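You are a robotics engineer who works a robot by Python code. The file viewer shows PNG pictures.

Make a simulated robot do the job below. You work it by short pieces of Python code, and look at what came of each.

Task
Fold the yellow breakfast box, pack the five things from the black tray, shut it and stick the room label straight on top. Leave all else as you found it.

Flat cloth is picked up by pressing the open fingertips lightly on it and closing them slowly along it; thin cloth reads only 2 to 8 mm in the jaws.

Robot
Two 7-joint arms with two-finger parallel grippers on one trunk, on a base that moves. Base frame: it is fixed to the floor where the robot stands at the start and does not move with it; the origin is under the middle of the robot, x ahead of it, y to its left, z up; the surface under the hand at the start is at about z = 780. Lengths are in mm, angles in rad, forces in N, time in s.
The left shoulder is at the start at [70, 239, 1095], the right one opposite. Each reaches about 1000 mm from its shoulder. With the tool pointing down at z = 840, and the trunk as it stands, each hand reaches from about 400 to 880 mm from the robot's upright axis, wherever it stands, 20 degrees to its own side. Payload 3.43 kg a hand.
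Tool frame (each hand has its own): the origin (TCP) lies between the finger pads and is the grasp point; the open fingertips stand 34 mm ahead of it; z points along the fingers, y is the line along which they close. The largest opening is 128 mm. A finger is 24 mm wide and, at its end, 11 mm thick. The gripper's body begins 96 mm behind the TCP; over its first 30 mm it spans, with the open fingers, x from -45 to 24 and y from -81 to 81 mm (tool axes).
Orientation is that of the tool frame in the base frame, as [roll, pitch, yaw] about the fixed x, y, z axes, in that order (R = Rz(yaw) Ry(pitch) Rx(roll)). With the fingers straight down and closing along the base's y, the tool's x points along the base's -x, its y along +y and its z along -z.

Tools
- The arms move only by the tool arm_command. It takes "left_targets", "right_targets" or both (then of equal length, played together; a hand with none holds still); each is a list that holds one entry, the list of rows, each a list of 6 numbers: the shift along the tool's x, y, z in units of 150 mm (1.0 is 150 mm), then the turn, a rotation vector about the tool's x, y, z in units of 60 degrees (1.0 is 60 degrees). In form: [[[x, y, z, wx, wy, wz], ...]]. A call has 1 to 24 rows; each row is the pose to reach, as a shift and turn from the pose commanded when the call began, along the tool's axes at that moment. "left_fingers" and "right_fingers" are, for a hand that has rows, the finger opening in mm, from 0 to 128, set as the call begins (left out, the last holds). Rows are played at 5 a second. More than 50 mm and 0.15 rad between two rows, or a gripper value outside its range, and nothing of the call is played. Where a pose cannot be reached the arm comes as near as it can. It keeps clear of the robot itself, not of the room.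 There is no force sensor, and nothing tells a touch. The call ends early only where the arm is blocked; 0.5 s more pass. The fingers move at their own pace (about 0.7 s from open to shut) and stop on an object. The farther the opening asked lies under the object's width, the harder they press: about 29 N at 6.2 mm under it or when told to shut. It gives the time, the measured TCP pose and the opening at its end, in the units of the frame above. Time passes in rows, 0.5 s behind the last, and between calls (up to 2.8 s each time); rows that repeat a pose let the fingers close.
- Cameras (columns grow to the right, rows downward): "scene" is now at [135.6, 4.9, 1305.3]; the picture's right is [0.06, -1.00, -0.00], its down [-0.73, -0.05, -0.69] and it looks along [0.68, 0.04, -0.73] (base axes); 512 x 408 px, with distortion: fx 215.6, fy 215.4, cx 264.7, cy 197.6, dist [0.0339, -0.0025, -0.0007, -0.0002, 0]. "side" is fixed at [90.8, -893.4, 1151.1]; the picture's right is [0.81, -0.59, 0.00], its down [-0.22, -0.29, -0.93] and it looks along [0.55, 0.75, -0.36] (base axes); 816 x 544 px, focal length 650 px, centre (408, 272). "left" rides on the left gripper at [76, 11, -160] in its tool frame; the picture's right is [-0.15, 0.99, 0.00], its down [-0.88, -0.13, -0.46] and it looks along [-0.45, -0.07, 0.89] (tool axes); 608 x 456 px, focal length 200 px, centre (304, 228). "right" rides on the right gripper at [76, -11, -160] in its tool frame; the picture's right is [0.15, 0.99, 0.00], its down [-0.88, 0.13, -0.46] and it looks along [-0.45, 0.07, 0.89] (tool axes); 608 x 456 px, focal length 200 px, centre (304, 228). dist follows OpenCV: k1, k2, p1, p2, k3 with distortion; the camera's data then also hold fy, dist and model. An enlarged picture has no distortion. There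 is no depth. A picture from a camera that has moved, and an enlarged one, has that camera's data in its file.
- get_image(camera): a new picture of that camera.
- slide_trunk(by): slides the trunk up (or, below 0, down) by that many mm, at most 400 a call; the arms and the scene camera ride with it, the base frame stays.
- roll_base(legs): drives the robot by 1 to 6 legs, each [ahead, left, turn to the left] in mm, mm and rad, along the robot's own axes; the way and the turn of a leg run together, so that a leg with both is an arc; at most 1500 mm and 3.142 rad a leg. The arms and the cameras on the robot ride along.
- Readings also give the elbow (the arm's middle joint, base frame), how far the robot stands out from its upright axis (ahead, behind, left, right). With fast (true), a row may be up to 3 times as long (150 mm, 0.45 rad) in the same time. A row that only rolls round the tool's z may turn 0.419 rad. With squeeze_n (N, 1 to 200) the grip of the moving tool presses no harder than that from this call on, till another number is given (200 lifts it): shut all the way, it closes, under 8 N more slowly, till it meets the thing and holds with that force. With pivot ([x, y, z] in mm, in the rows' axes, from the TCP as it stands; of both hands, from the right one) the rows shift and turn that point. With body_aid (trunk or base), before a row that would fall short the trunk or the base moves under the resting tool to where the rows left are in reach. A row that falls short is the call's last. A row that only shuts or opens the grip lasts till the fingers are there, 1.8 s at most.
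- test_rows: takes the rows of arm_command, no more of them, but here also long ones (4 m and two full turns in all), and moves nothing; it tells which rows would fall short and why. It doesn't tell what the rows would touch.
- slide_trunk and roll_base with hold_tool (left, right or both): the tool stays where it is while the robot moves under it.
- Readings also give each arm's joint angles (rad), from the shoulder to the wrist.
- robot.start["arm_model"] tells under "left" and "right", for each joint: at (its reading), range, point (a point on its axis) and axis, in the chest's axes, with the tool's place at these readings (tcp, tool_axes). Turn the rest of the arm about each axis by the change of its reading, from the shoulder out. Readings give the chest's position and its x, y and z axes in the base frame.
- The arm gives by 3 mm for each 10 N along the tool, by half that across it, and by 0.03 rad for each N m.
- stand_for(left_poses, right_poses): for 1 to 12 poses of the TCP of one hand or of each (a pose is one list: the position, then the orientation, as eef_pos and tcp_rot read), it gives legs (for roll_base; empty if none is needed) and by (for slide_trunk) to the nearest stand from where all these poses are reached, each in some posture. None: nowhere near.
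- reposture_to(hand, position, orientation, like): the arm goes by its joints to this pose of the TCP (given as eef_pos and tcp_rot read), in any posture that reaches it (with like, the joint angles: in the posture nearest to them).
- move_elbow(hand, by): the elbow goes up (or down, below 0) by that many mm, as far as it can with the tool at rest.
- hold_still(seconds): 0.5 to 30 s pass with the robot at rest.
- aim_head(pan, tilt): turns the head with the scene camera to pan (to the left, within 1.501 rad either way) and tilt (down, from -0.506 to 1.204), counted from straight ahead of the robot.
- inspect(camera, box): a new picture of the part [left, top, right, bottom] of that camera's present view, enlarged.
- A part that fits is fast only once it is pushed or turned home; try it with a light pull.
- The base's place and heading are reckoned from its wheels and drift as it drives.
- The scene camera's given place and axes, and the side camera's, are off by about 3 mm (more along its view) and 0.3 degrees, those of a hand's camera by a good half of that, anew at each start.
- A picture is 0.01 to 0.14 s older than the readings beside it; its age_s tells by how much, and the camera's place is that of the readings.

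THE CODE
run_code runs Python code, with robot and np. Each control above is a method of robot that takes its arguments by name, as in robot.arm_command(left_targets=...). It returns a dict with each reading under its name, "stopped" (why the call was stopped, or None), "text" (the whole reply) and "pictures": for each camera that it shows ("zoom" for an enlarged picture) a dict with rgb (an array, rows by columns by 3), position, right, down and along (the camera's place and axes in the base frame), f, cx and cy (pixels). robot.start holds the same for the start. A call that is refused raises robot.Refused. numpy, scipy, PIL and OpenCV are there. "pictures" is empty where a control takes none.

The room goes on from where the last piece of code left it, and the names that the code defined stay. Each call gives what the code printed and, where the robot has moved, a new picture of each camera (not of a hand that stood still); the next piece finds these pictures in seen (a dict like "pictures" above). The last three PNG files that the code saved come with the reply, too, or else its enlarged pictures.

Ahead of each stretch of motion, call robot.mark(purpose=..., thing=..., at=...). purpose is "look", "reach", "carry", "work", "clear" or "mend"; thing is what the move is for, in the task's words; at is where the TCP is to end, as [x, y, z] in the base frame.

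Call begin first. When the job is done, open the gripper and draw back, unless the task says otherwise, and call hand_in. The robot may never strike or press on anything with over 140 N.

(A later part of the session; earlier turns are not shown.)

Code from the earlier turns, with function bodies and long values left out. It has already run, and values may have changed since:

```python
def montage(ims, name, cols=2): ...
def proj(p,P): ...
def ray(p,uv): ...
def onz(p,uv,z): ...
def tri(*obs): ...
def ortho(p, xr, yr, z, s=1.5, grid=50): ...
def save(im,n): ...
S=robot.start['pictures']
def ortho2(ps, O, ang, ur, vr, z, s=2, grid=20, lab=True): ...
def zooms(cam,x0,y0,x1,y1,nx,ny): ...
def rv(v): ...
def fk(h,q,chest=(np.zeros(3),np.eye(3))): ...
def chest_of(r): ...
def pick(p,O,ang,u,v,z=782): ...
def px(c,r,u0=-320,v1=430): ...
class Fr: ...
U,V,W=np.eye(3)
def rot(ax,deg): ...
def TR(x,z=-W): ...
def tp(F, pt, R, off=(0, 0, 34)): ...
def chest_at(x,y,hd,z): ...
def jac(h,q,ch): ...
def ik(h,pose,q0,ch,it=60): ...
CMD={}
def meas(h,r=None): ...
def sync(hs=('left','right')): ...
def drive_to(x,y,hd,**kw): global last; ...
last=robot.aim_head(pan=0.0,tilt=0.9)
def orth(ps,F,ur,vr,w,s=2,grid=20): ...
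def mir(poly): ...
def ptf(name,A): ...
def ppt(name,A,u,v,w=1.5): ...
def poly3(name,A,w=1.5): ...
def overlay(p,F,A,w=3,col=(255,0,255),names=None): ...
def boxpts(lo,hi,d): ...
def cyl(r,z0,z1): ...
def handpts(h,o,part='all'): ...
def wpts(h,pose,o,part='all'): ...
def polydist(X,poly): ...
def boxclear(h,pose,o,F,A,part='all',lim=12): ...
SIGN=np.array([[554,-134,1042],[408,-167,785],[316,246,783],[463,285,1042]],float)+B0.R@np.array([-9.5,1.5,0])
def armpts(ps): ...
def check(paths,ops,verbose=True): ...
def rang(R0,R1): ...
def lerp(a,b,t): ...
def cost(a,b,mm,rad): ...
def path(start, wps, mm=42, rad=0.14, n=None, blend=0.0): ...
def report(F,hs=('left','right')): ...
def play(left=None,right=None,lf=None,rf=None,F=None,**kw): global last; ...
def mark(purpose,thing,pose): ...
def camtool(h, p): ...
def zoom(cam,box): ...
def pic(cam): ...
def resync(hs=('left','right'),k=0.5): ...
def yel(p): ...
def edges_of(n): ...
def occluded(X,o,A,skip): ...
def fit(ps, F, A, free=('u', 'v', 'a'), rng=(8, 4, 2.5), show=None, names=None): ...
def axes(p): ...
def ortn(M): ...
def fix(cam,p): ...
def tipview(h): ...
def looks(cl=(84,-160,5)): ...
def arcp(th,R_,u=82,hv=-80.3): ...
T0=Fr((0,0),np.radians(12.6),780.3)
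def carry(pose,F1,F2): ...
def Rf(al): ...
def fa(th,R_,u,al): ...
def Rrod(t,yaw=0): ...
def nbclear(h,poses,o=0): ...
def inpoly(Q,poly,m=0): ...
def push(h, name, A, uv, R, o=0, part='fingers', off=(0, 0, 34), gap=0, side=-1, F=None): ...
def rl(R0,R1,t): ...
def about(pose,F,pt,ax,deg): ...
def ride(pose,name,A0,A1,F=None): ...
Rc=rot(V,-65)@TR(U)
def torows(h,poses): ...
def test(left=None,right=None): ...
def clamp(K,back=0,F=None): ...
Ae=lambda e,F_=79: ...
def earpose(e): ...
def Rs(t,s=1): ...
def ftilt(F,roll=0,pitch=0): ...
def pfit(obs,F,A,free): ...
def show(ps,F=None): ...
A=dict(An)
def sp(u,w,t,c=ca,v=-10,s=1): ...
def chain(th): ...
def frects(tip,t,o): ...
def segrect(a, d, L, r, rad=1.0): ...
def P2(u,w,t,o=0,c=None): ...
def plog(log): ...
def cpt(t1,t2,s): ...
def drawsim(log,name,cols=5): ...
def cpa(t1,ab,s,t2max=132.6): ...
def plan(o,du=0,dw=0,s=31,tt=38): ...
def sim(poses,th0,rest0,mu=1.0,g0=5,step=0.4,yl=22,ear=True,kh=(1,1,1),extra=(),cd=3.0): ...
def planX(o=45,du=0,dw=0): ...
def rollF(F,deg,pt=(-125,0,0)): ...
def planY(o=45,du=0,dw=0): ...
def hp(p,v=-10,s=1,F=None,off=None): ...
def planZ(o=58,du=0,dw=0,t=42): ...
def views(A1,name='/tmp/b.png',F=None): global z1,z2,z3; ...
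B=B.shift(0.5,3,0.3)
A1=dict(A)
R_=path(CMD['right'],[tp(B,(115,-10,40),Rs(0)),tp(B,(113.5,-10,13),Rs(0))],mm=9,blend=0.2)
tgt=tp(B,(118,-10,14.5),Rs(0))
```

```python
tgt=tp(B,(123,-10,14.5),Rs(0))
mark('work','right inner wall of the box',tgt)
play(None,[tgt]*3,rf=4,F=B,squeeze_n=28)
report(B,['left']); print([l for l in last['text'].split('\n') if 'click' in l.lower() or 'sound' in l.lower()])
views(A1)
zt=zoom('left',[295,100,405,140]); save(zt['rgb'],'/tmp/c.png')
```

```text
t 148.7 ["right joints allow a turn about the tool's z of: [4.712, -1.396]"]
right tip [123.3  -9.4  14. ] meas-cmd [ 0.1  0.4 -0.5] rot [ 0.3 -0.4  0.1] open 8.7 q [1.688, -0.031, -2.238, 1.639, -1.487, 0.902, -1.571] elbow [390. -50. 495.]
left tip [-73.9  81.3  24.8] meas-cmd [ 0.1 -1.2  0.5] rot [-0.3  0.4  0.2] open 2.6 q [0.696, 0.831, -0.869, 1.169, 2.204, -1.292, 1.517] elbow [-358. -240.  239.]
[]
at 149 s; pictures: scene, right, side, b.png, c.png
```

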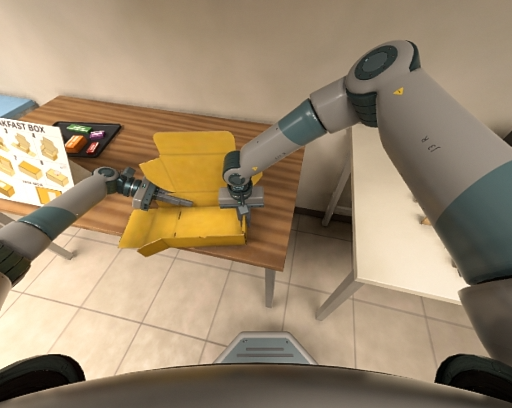

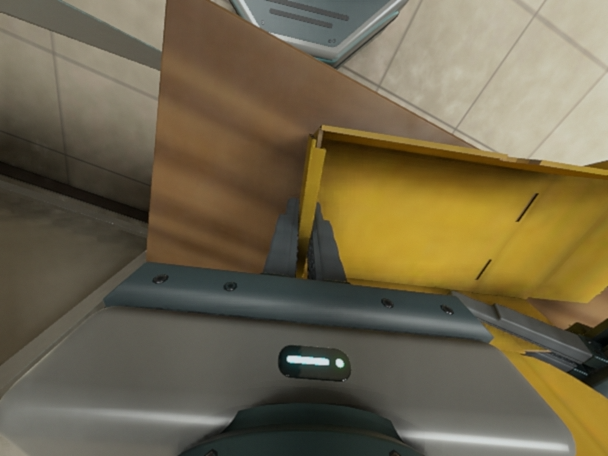

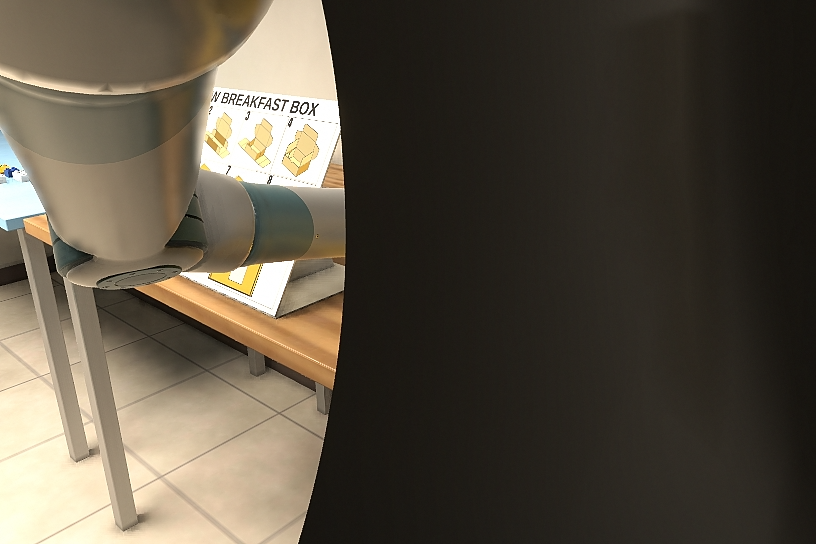

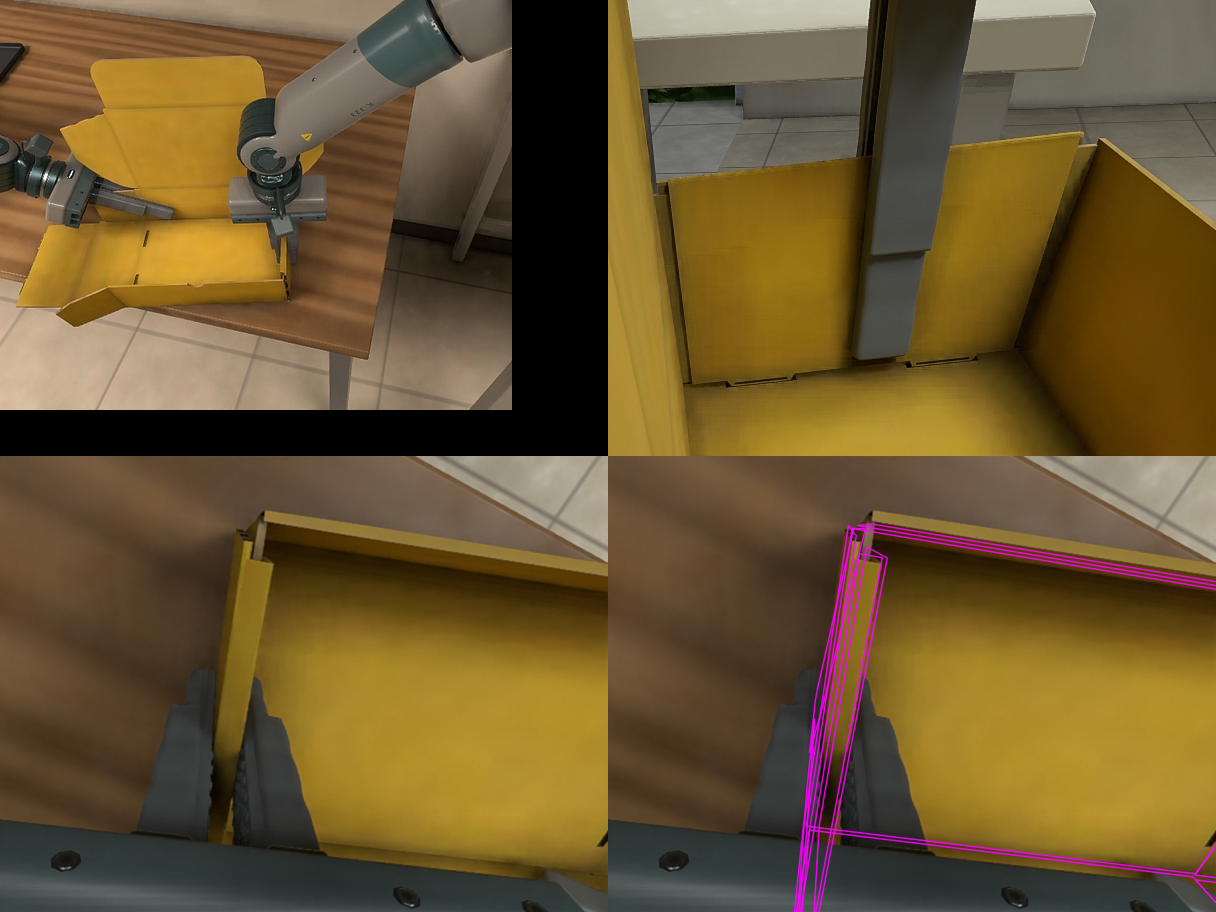

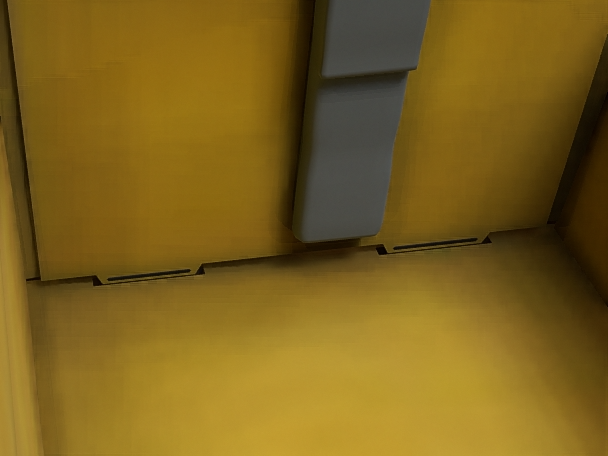

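```python
tgt=tp(B,(123.3,-10,0),Rs(0))
mark('work','right inner wall of the box',tgt)
play(None,path(CMD['right'],[tgt],n=3),F=B)
print(last['text'][:200], last['text'][-200:])
report(B,['left'])
zt=zoom('left',[295,100,405,140]); save(zt['rgb'],'/tmp/c.png')
```

```text
t 149.8 ["right joints allow a turn about the tool's z of: [4.712, -1.396]"]
right tip [123.3  -9.7  10.1] meas-cmd [-0.3  0.  10.1] rot [ 0.5 -0.5  0.1] open 9.5 q [1.677, -0.037, -2.239, 1.625, -1.492, 0.904, -1.576] elbow [387. -51. 488.]
time_s: 149.8
left_eef_pos: [593.9, -473.3, 820.3]
left_tcp_rot: [3.037, -1.095, -1.001]
left_opening: 2.6
left_joint angles: [0.696, 0.826, -0.869, 1.159, 2.204, -1.293, 1.51]
left_elbow: [192.1, -39 tands out: [678.0, 299.0, 622.0, 308.0]
chest position: [166.4, -997.8, 1242.4]
chest axes: [[0.9067, 0.4217, -0.0013], [-0.4217, 0.9067, -0.001], [0.0008, 0.0014, 1.0]]
head pan, tilt: [0.002, 0.899]
left tip [-74.   81.2  24.8] meas-cmd [ 0.  -1.5  0.5] rot [0.1 0.3 0.4] open 2.6 q [0.696, 0.826, -0.869, 1.159, 2.204, -1.293, 1.51] elbow [-357. -241.  241.]
at 150 s; pictures: scene, right, side, c.png
```

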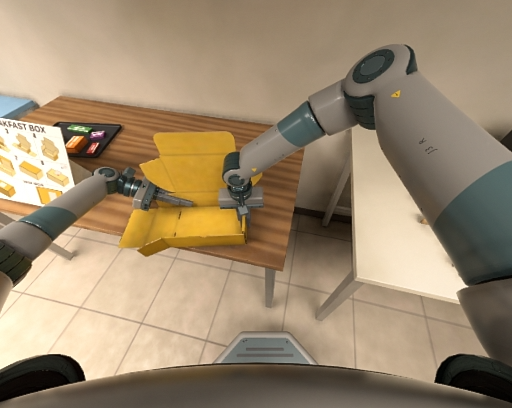

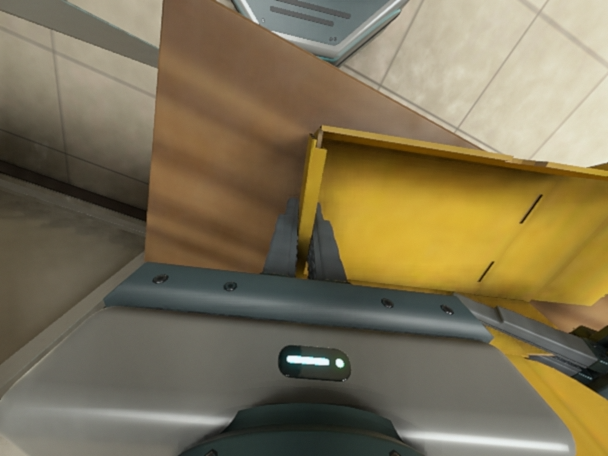

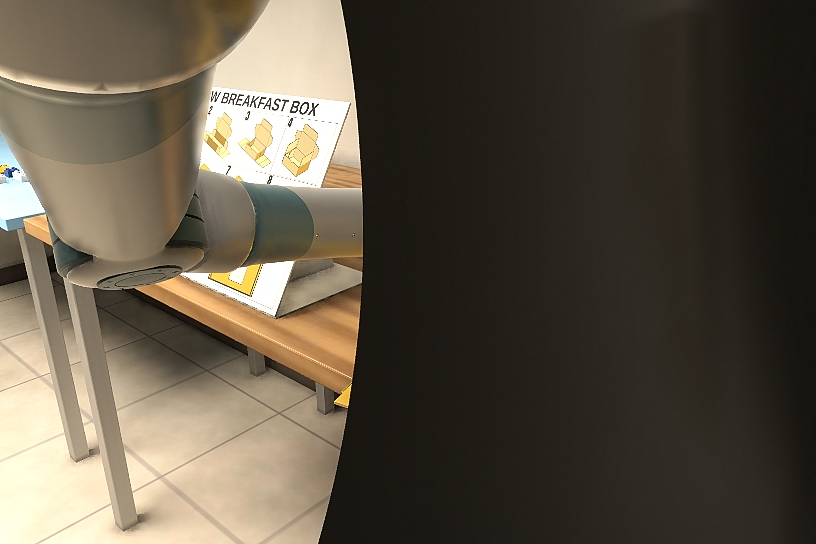

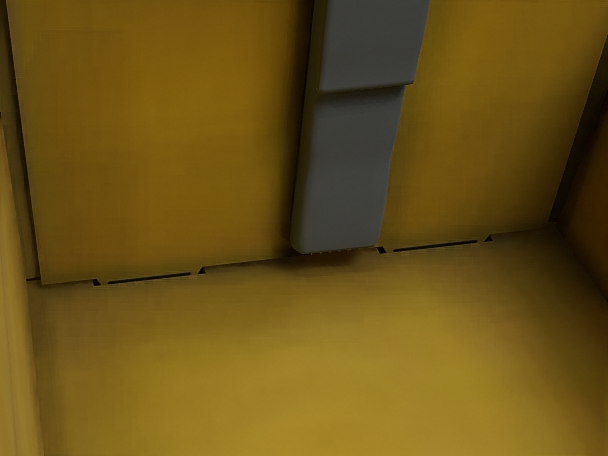

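```python
zs=[zoom('left',[300,112,345,138]),zoom('left',[355,108,400,134]),zoom('left',[355,50,430,80]),zoom('left',[285,62,330,92])]
montage([z['rgb'] for z in zs],'/tmp/c.png')
# sample box on the neighbouring table for comparison
print(S.keys())
save(zoom('scene',[380,150,512,300])['rgb'],'/tmp/a.png')
```

```text
dict_keys(['scene', 'right', 'left', 'side'])
at 150 s; pictures: c.png, a.png
```

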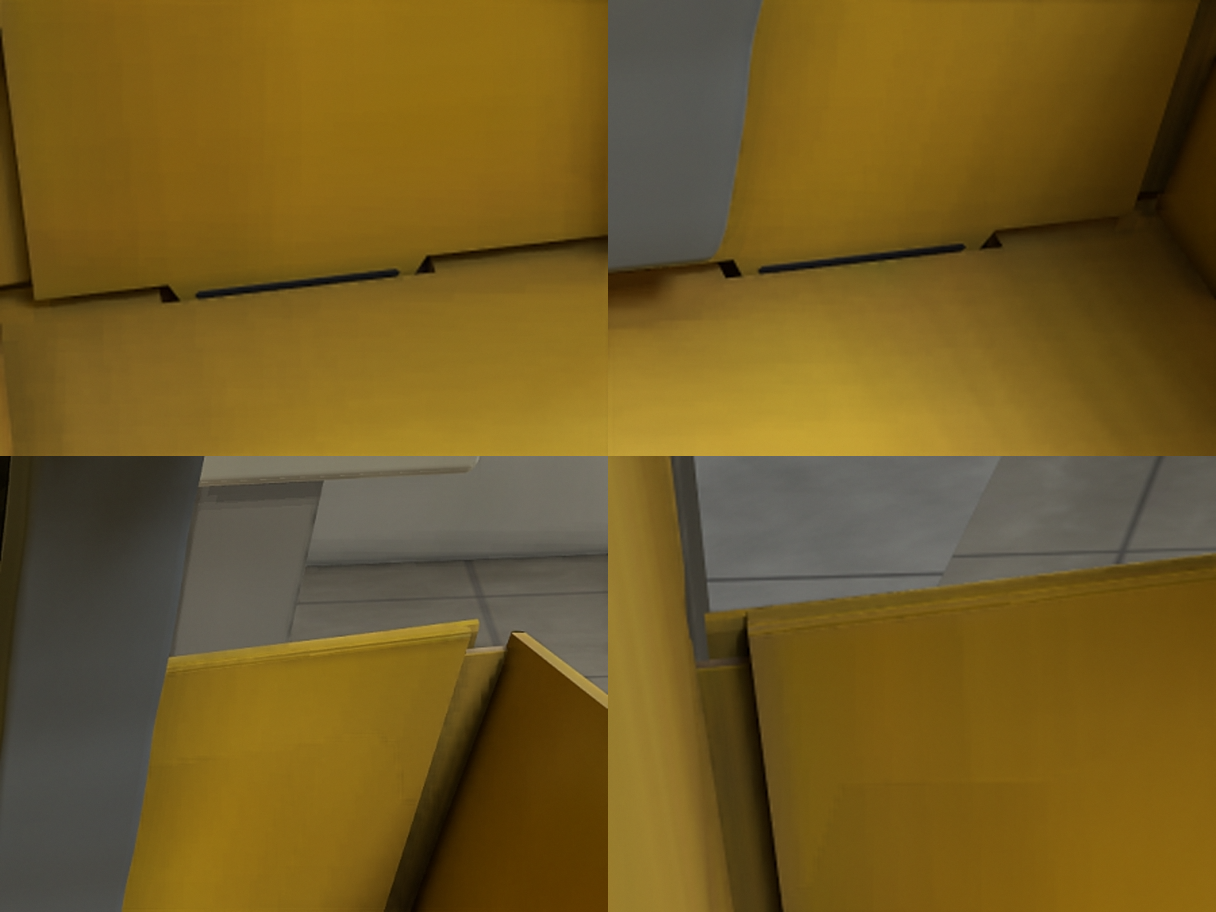

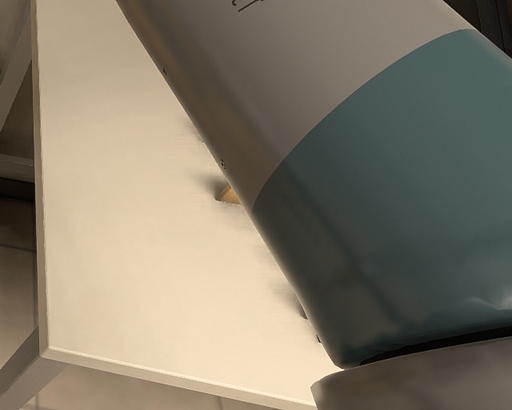

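```python
tgt=tp(B,(123.8,-10,-8),Rs(0))
mark('work','right inner wall of the box',tgt)
play(None,path(CMD['right'],[tgt],n=2)+[tgt],rf=0,F=B,squeeze_n=200)
report(B,['left'])
zs=[zoom('left',[300,112,345,138]),zoom('left',[355,108,400,134]),zoom('left',[355,50,430,80]),zoom('left',[285,62,330,92])]
montage([z['rgb'] for z in zs],'/tmp/c.png')
```

```text
t 150.7 ["right joints allow a turn about the tool's z of: [4.712, -1.396]"]
right tip [122.2  -9.1   4.6] meas-cmd [-1.8  0.7 12.6] rot [ 0.3 -0.4  0.1] open 9.4 q [1.642, -0.028, -2.222, 1.607, -1.52, 0.923, -1.581] elbow [389. -48. 476.]
left tip [-74.   81.2  24.8] meas-cmd [ 0.  -1.5  0.5] rot [0.1 0.3 0.4] open 2.6 q [0.695, 0.822, -0.871, 1.152, 2.204, -1.293, 1.503] elbow [-355. -237.  246.]
at 151 s; pictures: scene, right, side, c.png
```

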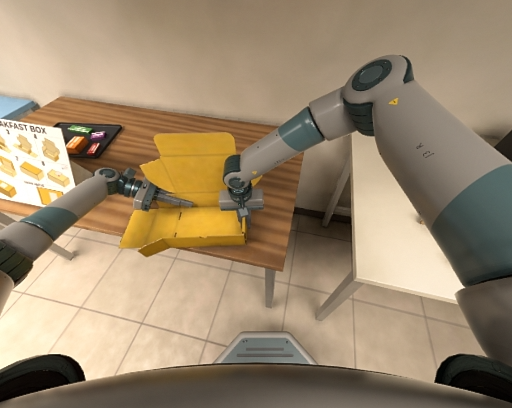

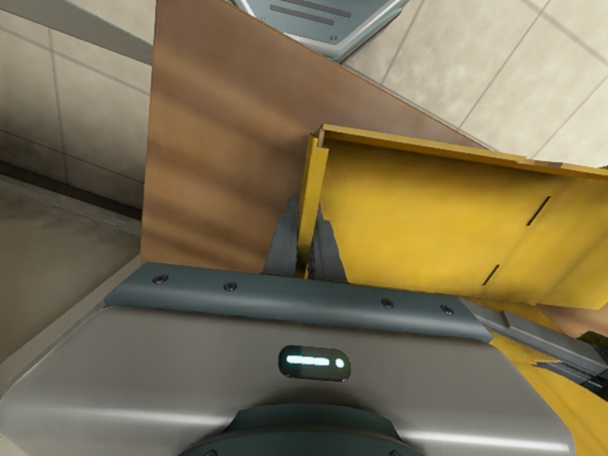

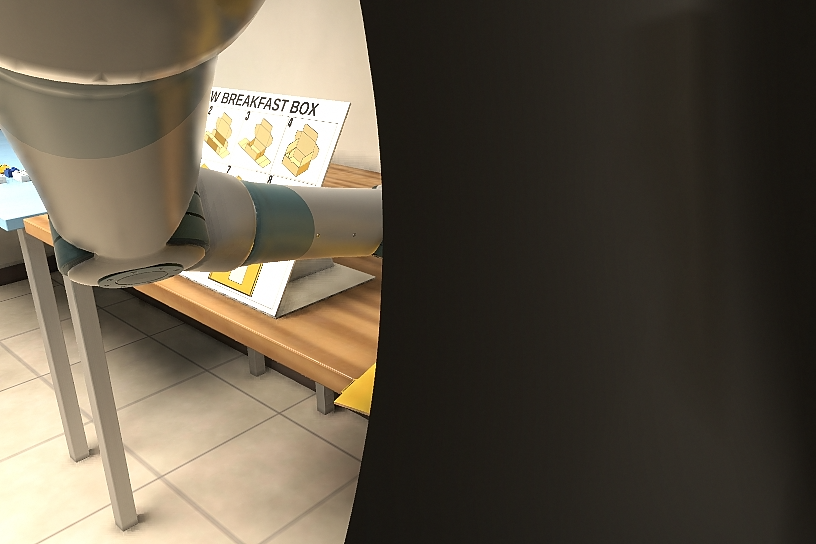

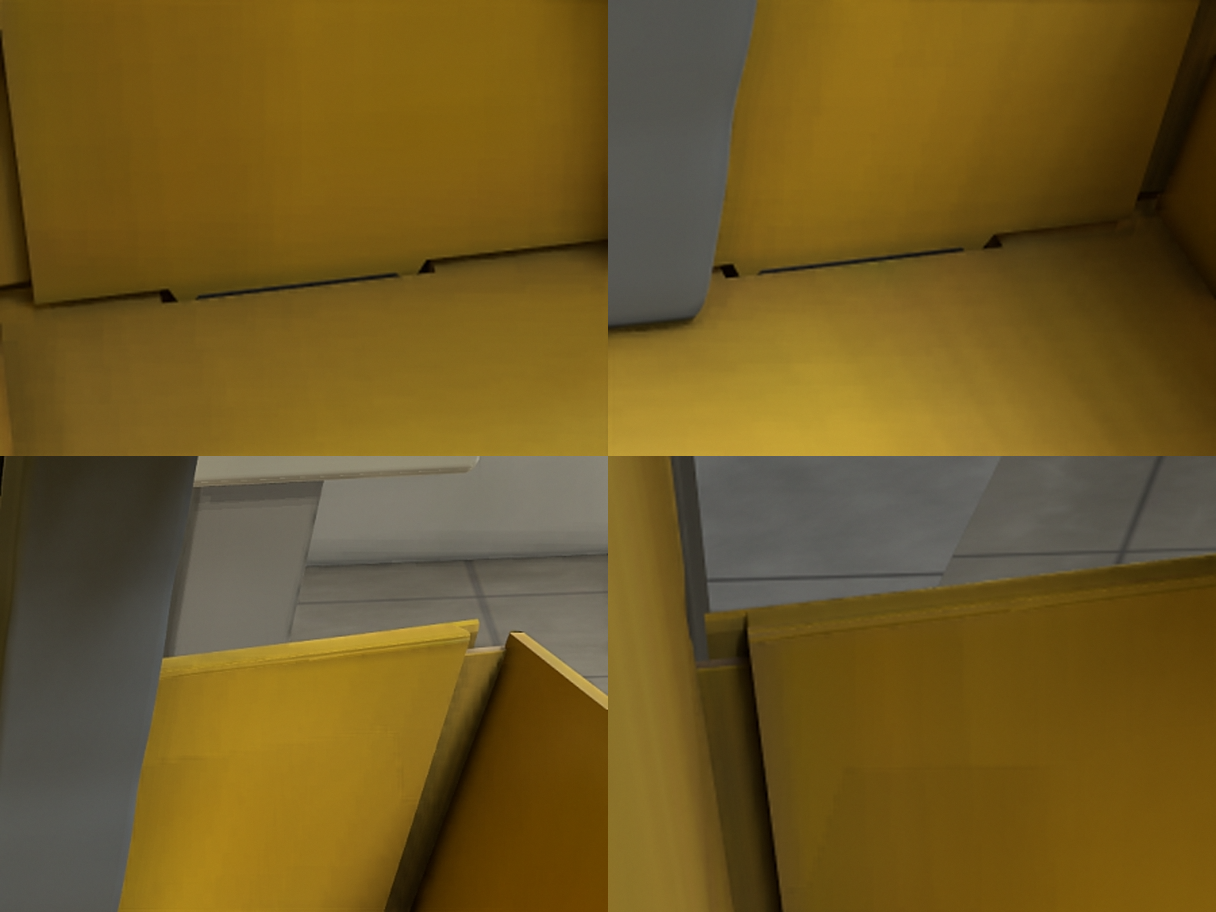

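```python
mark('work','right inner wall of the box',tp(B,(132,-4,76),Rs(0)))
play(None,[tp(B,(123,-10,5),Rs(0))],F=B)
R_=path(CMD['right'],[tp(B,(123,-7,80),Rs(0)),(tp(B,(124,-6,97),Rs(0)),20),(tp(B,(132,-4,97),Rs(0)),10)],mm=36,blend=0.2)
play(None,R_,rf=20,F=B)
def tabs(name='/tmp/c.png'):
    zs=[zoom('left',[300,112,345,138]),zoom('left',[355,108,400,134]),zoom('left',[335,40,430,90]),zoom('right',[270,130,370,260])]
    montage([z['rgb'] for z in zs],name)
tabs()
```

```text
t 151.2 ["right joints allow a turn about the tool's z of: [4.712, -1.396]"]
right tip [122.4  -9.    4.6] meas-cmd [-1.   0.8 -0.4] rot [ 0.3 -0.5 -0.1] open 9.0 q [1.646, -0.024, -2.22, 1.616, -1.524, 0.927, -1.574] elbow [390. -48. 479.]
t 152.5 ["right joints allow a turn about the tool's z of: [4.887, -1.396]"]
right tip [129.8  -3.4  94.5] meas-cmd [-2.6  0.6 -2.5] rot [-0.1 -0.8 -0.3] open 20.1 q [1.803, 0.033, -2.131, 1.703, -1.384, 1.016, -1.62] elbow [411. -57. 542.]
at 153 s; pictures: scene, right, side, c.png
```

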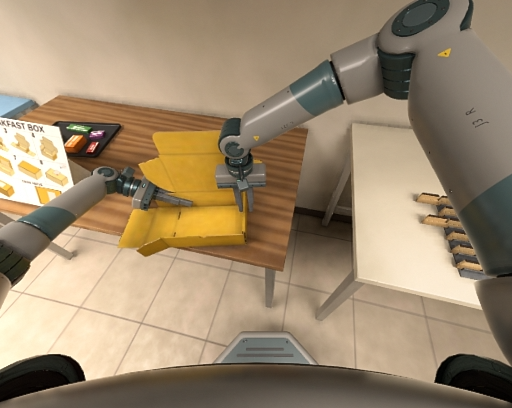

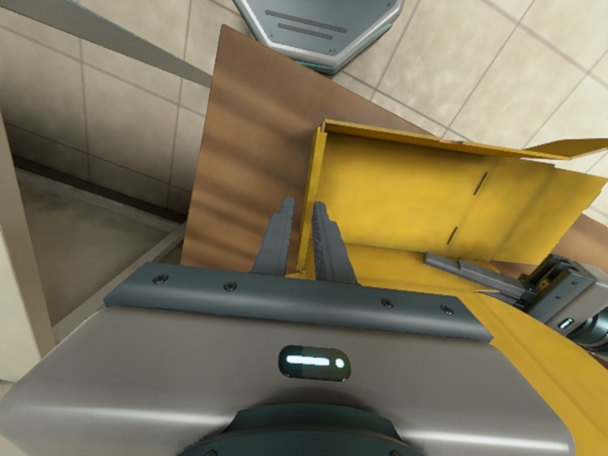

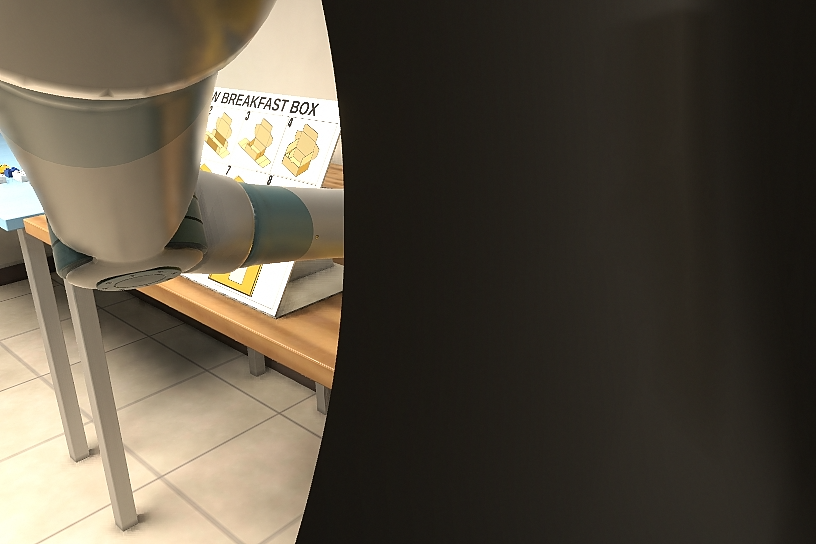

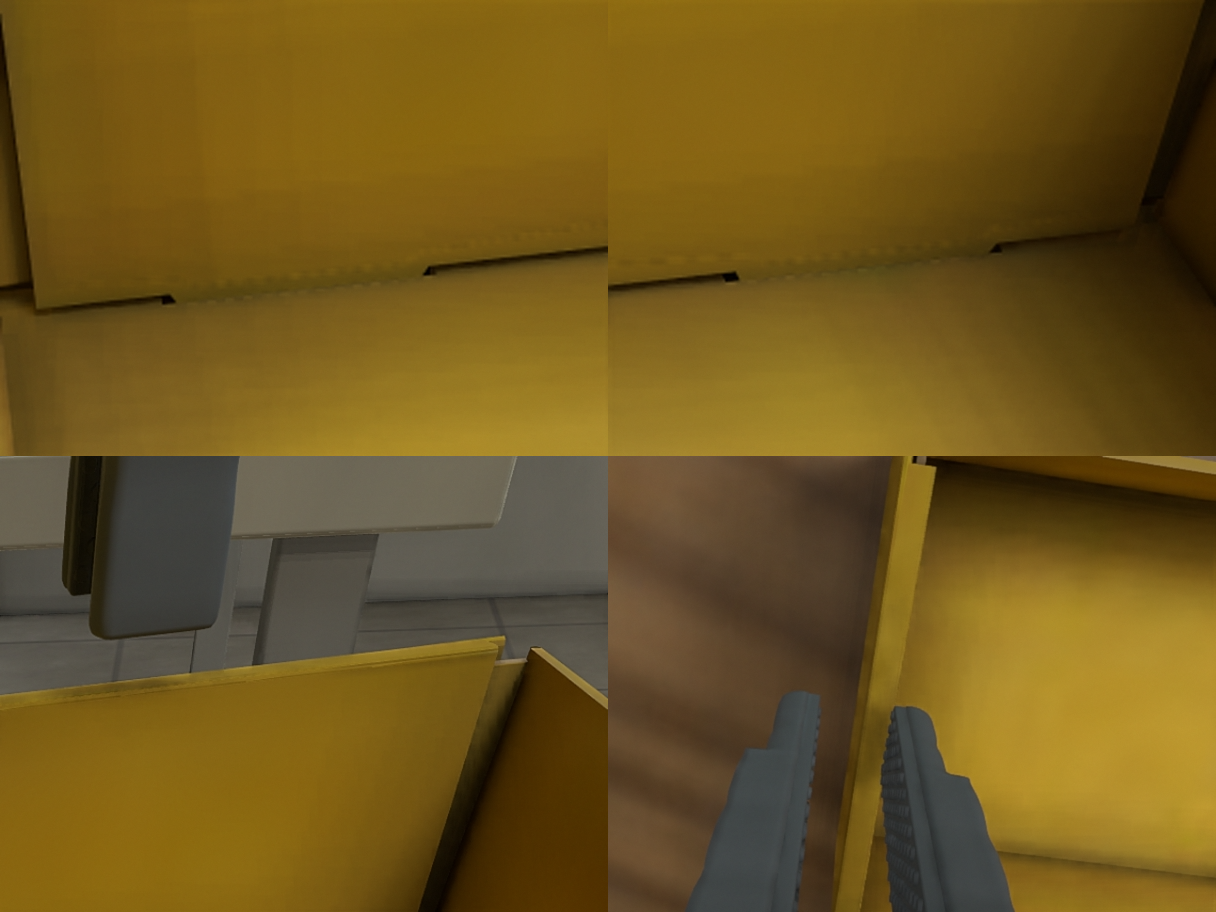

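```python
R_=path(CMD['right'],[tp(B,(134.5,-4,89),Rs(0)),tp(B,(134.5,-4,77),Rs(0))],mm=9)
mark('work','right inner wall of the box',R_[-1])
play(None,R_,F=B); report(B,['left'])
tabs()
```

```text
t 153.5 ["right joints allow a turn about the tool's z of: [4.887, -1.396]"]
right tip [133.9  -3.   83.7] meas-cmd [-0.8  0.9  6.7] rot [ 0.1 -0.5 -0.2] open 19.8 q [1.782, 0.037, -2.143, 1.702, -1.41, 0.998, -1.616] elbow [417. -55. 531.]
left tip [-74.1  81.2  24.9] meas-cmd [-0.1 -1.4  0.5] rot [-0.2  0.1  0.3] open 2.6 q [0.696, 0.829, -0.869, 1.166, 2.206, -1.293, 1.513] elbow [-357. -236.  241.]
at 154 s; pictures: scene, right, side, c.png
```

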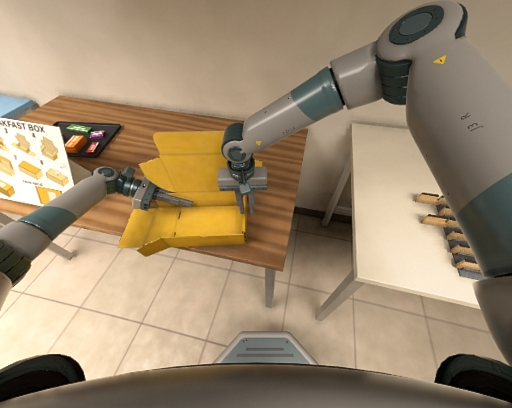

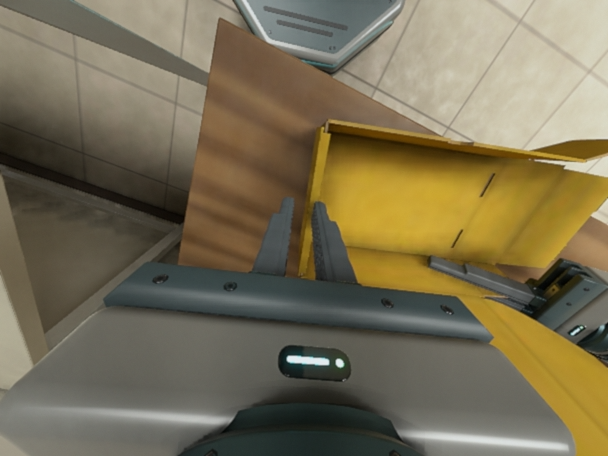

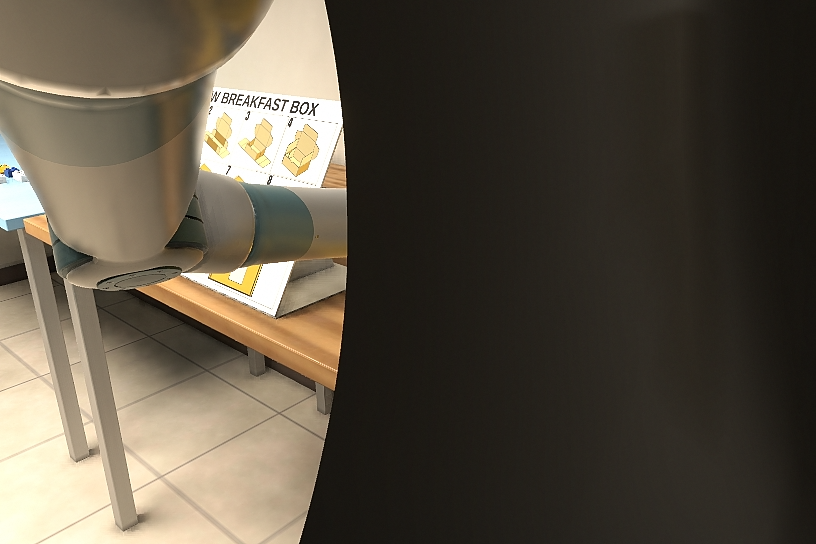

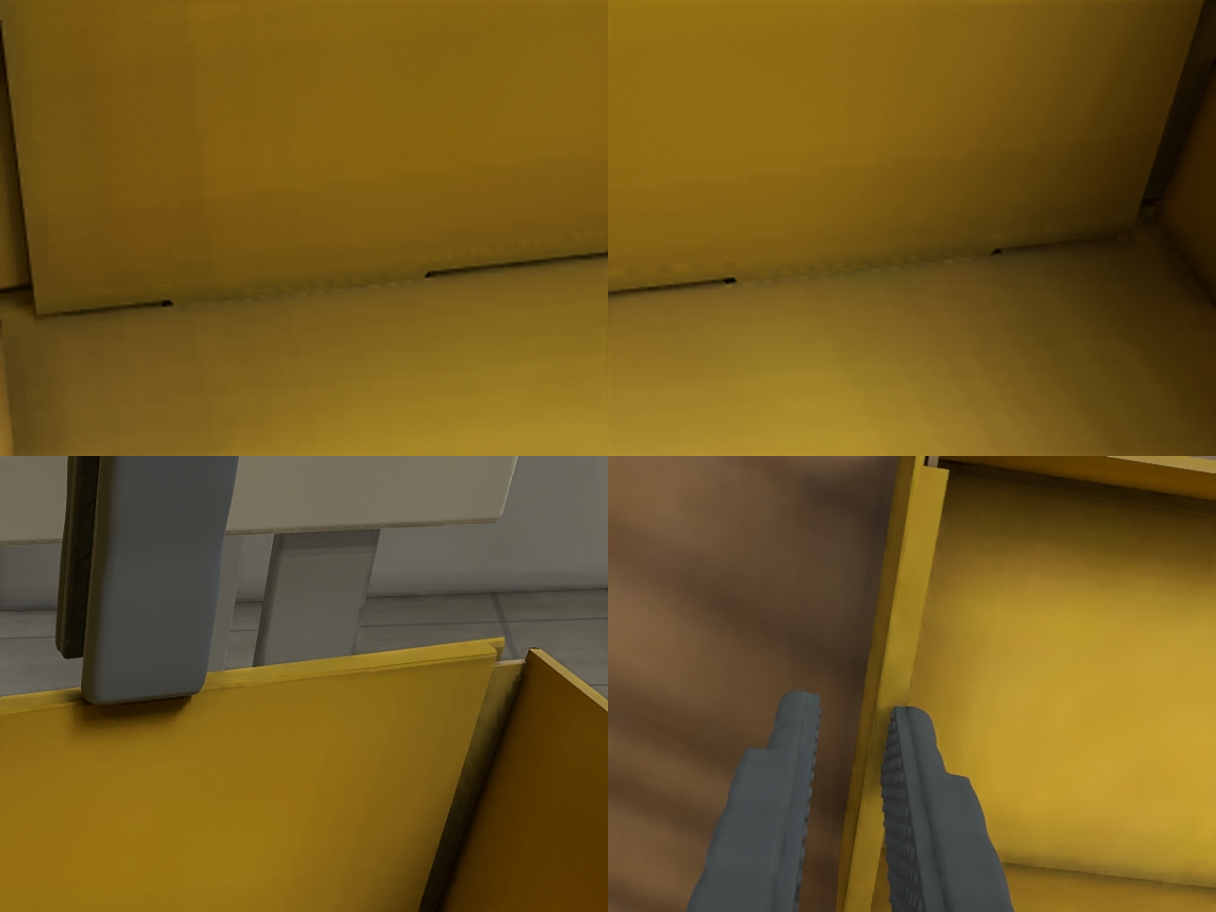

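```python
A.update(oR=89.5,sR=112,iR=68,eFR=90,eKR=90,F=86,K=87.5)
print('Rc',Rc.round(2))
for q in [(992,322),(600,322),(992,1081)]: print('table',B.inv(T0.p(q[0],q[1],0)).round())
print('sign',B.inv(SIGN).round())
def le(u,vc,w=25,t=65): return tp(B,(u,vc,w),rot(V,65-t)@Rc)
o=44
out1=[le(-205,84),(le(-216,100),20),(le(-212,126),20)]
sw1=[le(-180,126),le(-168,112,24),le(-160,92,24),le(-146,81,25),le(-128,80,26),le(-105,82,27),le(-80,83.5,27)]
L1=path(CMD['left'],out1,mm=40,blend=0.3); L2=path(L1[-1],sw1,mm=18,blend=0.3)
out2=[le(-150,80,28),le(-200,20,28),le(-218,-90,26),le(-216,-150,24)]
sw2=[le(-185,-153,22),le(-172,-125,22),le(-162,-94,22),le(-147,-82,24),le(-128,-81,26),le(-105,-83,27),le(-80,-84.5,27)]
L3=path(L2[-1],out2,mm=42,blend=0.4); L4=path(L3[-1],sw2,mm=18,blend=0.3)
print(len(L1),len(L2),len(L3),len(L4))
check({'left':L1+L2+L3+L4},{'left':o})
test(L1+L2+L3+L4,None)
A2=dict(A); A2.update(eKL=90,eFL=90)
print([{k:v for k,v in boxclear('left',p,o,B,A2).items() if k[0]!='e'} for p in L1+L2+L3+L4])
```

```text
Rc [[ 0.42  0.    0.91]
 [ 0.   -1.    0.  ]
 [ 0.91  0.   -0.42]]
table [ 246. -167.    0.]
table [-134.  -70.    0.]
table [433. 569.   0.]
sign [[-434.  202.  262.]
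 [-471.   57.    5.]
 [-881.  162.    3.]
 [-849.  310.  262.]]
6 9 8 11
check 34 rows {'hh': 195.8, 'arm': 304.1, 'sign': -38.1, 'ik': 10.0} {'left': array([ 0.3 ,  1.14, -0.8 ,  1.7 ,  2.35, -0.98,  1.4 ]), 'right': array([ 1.76,  0.04, -2.15,  1.69, -1.42,  0.99, -1.64])}
every row is in reach
[{'floor': 11.6}, {'oL': 11.4}, {'oL': 11.2}, {'sL': 11.2, 'iL': 11.1}, {'iL': 11.1}, {}, {}, {}, {'oL': 10.2}, {'oL': 10.2}, {'oL': 10.9}, {'oL': 11.9}, {}, {}, {'wL': 11.8}, {}, {}, {}, {}, {}, {}, {'iL': 11.5}, {}, {}, {'table': 11.2}, {'table': 11.1}, {'oL': 9.5, 'table': 11.1}, {'oL': 8.1, 'table': 11.1}, {'oL': 8.6, 'table': 11.6}, {'oL': 10.3}, {'oL': 11.9}, {}, {}, {}]
at 154 s; pictures: scene, side
```

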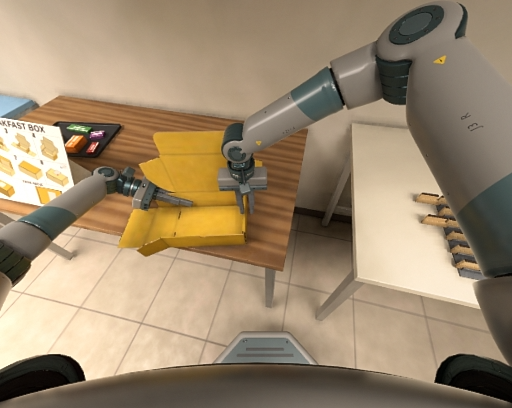

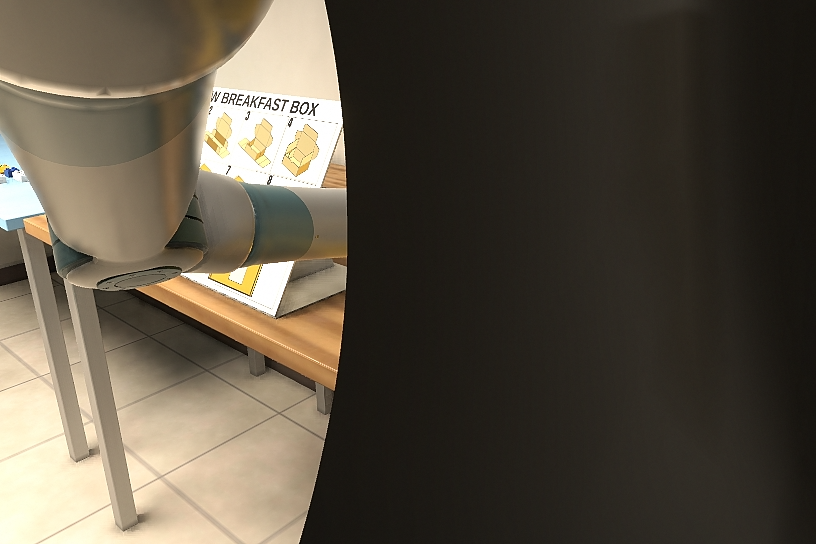

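```python
Bq=B.shift(115,0)
def le(u,vc,w=25,t=65,F=None): return tp(F or Bq,(u,vc,w),rot(V,65-t)@Rc)
out1=[le(-205,86),(le(-216,100),20),(le(-212,126),20)]
sw1=[le(-180,126),le(-168,112,24),le(-160,92,24),le(-146,81,25),le(-128,80,26),le(-105,82,27),le(-80,83.5,27)]
L1=path(CMD['left'],out1,mm=40,blend=0.3); L2=path(L1[-1],sw1,mm=18,blend=0.3)
out2=[le(-150,80,28),le(-200,20,28),le(-218,-90,26),le(-216,-150,24)]
sw2=[le(-185,-153,22),le(-172,-125,22),le(-162,-94,22),le(-147,-82,24),le(-128,-81,26),le(-105,-83,27),le(-80,-84.5,27)]
L3=path(L2[-1],out2,mm=42,blend=0.4); L4=path(L3[-1],sw2,mm=18,blend=0.3)
g=tp(B,(123.5,-4,28),Rs(0)); g2=carry(g,B,Bq)
check({'left':L1+L2+L3+L4,'right':[g2]},{'left':o})
R_=path(CMD['right'],[(tp(B,(134,-4,96),Rs(0)),20),(tp(B,(124,-4,96),Rs(0)),12),(tp(B,(123.5,-4,80),Rs(0)),20),g],mm=30,blend=0.15)
show(R_)
if test(None,R_+[g2]):
    mark('reach','right wall of the box, to hold it',g)
    play(None,R_,rf=24,F=B)
```

```text
check 31 rows {'hh': 168.3, 'arm': 280.6, 'sign': 52.3, 'ik': 0.0} {'left': array([ 0.38,  1.  , -0.9 ,  1.86,  2.1 , -0.8 ,  1.68]), 'right': array([ 1.73,  0.23, -2.27,  1.8 , -1.56,  0.89, -1.67])}
[133.8  -4.  127.9] [ 0.  0. -1.] [-1.  0.  0.]
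[125.   -4.  129.4] [ 0.  0. -1.] [-1.  0.  0.]
[123.5  -4.  113.4] [ 0.  0. -1.] [-1.  0.  0.]
[123.5  -4.   87.9] [ 0.  0. -1.] [-1.  0.  0.]
[123.5  -4.   62. ] [ 0.  0. -1.] [-1.  0.  0.]
every row is in reach
t 155.2 ["right joints allow a turn about the tool's z of: [4.712, -1.396]"]
right tip [125.1  -1.7  29.9] meas-cmd [1.  2.3 1.9] rot [-0.  -1.  -0.2] open 24.3 q [1.691, -0.012, -2.194, 1.623, -1.466, 0.958, -1.607] elbow [392. -52. 496.]
at 155 s; pictures: scene, right, side
```

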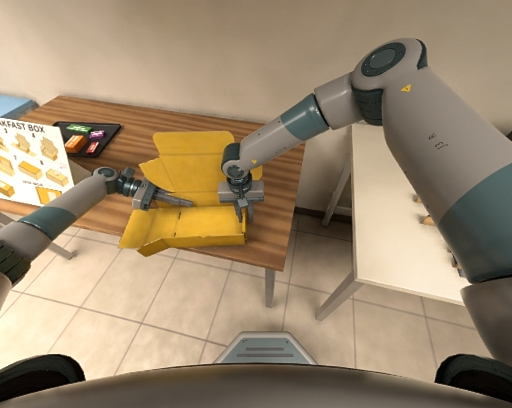

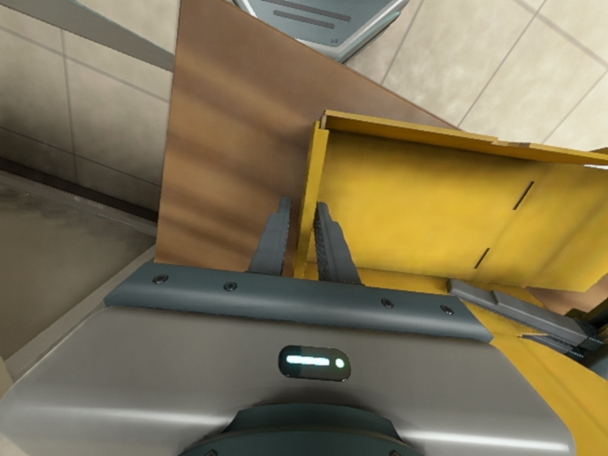

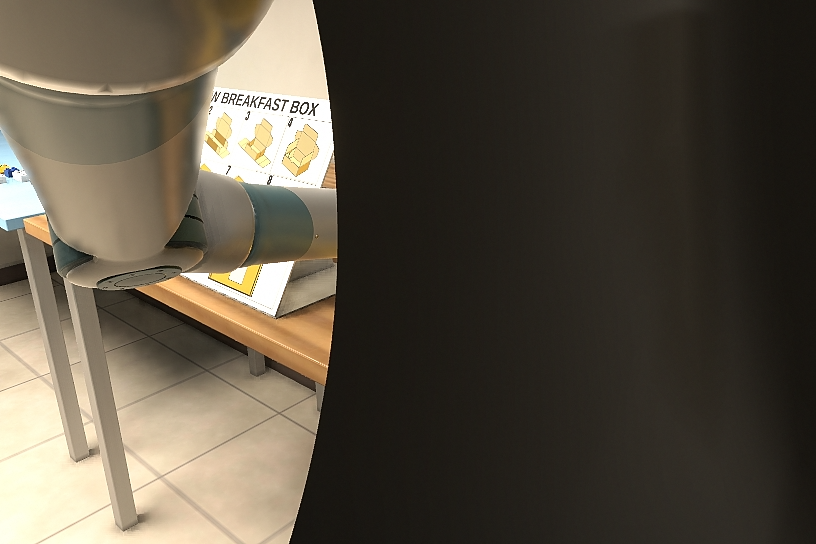

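```python
g=CMD['right']; g2=carry(g,B,Bq)
R_=[g,g]+path(g,[g2],mm=30,n=4)
L0=CMD['left']; l1=le(-216,88); l2=le(-214,126)
L_=[L0,L0]+path(L0,[l1],n=4)+path(l1,[l2],n=2)
mark('carry','box, a little to the right for room',g2)
play(L_,R_,lf=44,rf=0,F=Bq)
B=Bq
z1=zoom('scene',[130,100,370,280]); z2=pic('left'); z3=pic('right')
B1,A1=fit([z1,z2,z3],B,A,['u','v','a','K','F','eKL','eFL','lid'],rng=(8,4,2.5),show='/tmp/a.png',names=['F','K','lid','tuck','wL','wR','oL','iL','eFL','eKL'])
```

```text
t 158.3 ["left joints allow a turn about the tool's z of: [4.363, -1.745]", "right joints allow a turn about the tool's z of: [4.538, -1.222]"]
left tip [-212.9  125.8   24.4] meas-cmd [ 1.  -0.3 -0.7] rot [-0.1 -0.2  0.2] open 44.0 q [0.78, 0.728, -0.84, 0.874, 2.206, -1.433, 1.351] elbow [-438. -201.  238.]
right tip [121.2  -0.1  26.7] meas-cmd [-2.6  3.8 -1.3] rot [ 0.2 -0.5  0.1] open 9.1 q [1.702, 0.241, -2.22, 1.812, -1.6, 0.949, -1.634] elbow [390. -59. 498.]
fit {'u': np.float64(-4.79), 'v': np.float64(-1.26), 'a': np.float64(0.64), 'K': np.float64(-0.2), 'F': np.float64(-0.7), 'eKL': np.float64(-3.69), 'eFL': np.float64(2.26), 'lid': np.float64(-2.54)} n 184 med 1.4 {'K': np.float64(87.3), 'F': np.float64(85.3), 'eKL': np.float64(-3.7), 'eFL': np.float64(-21.7), 'lid': np.float64(-3.0)}
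at 158 s; pictures: scene, right, left, side, a.png
```

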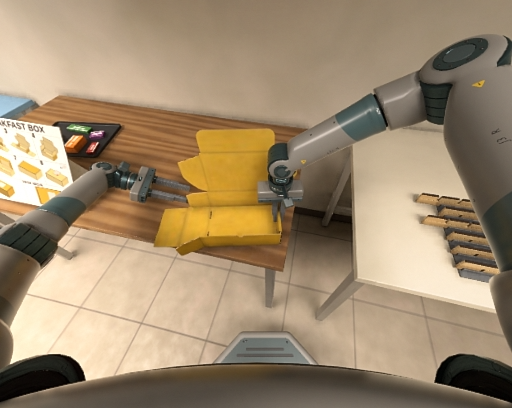

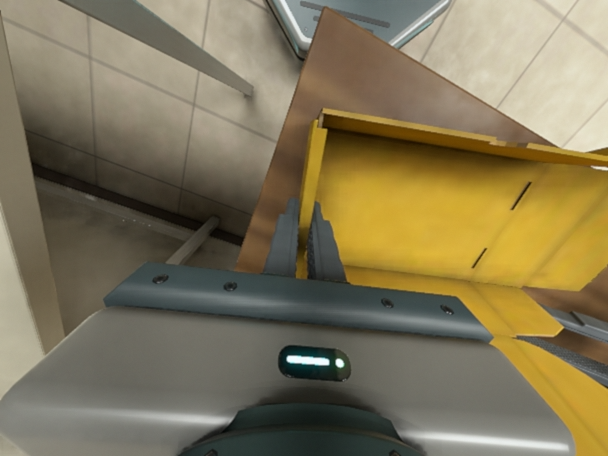

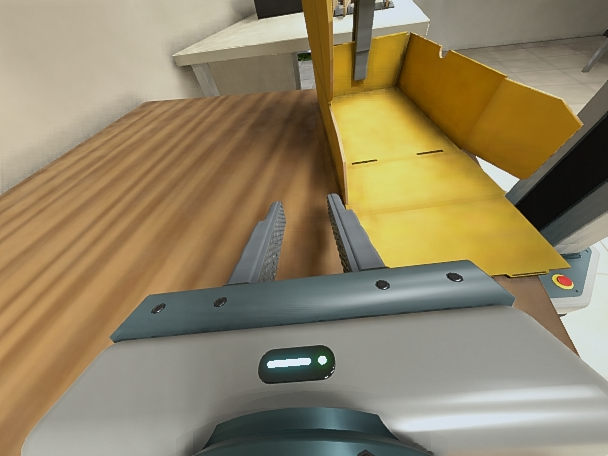

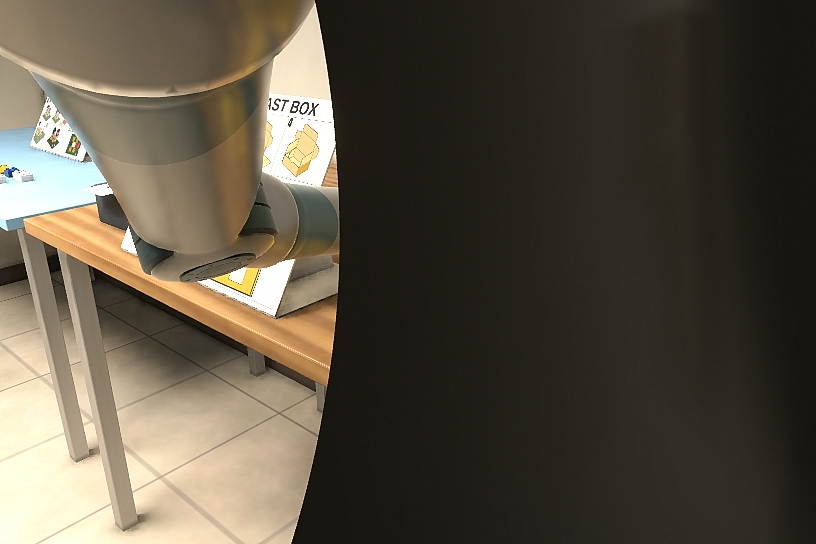

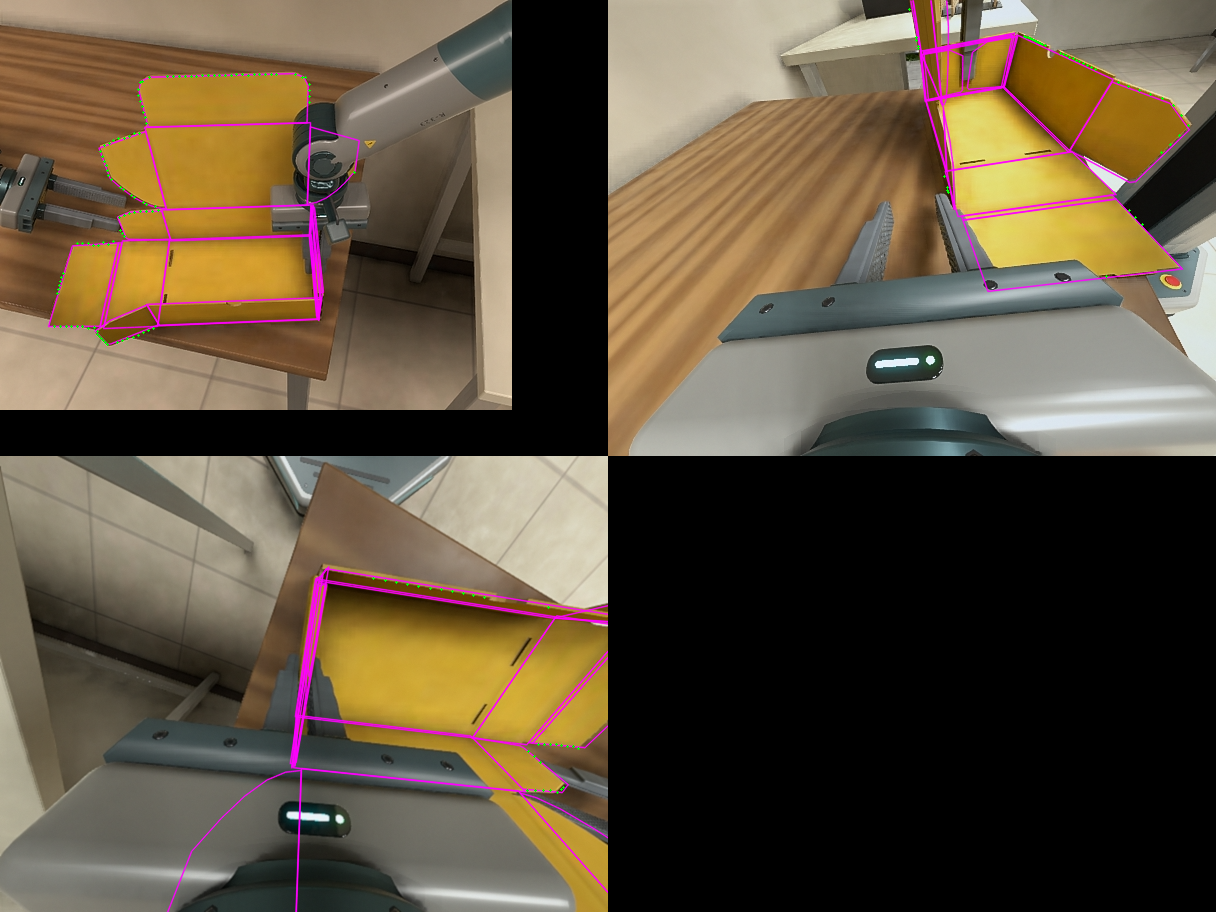

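```python
za=zoom('left',[320,100,470,215]); zb=zoom('left',[310,20,460,135]); zc=zoom('right',[450,150,608,300])
montage([za['rgb'],zb['rgb'],overlay(za,B1,A1),overlay(zb,B1,A1)],'/tmp/a.png'); save(overlay(zc,B1,A1),'/tmp/b.png')
```

```text
at 158 s; pictures: a.png, b.png
```

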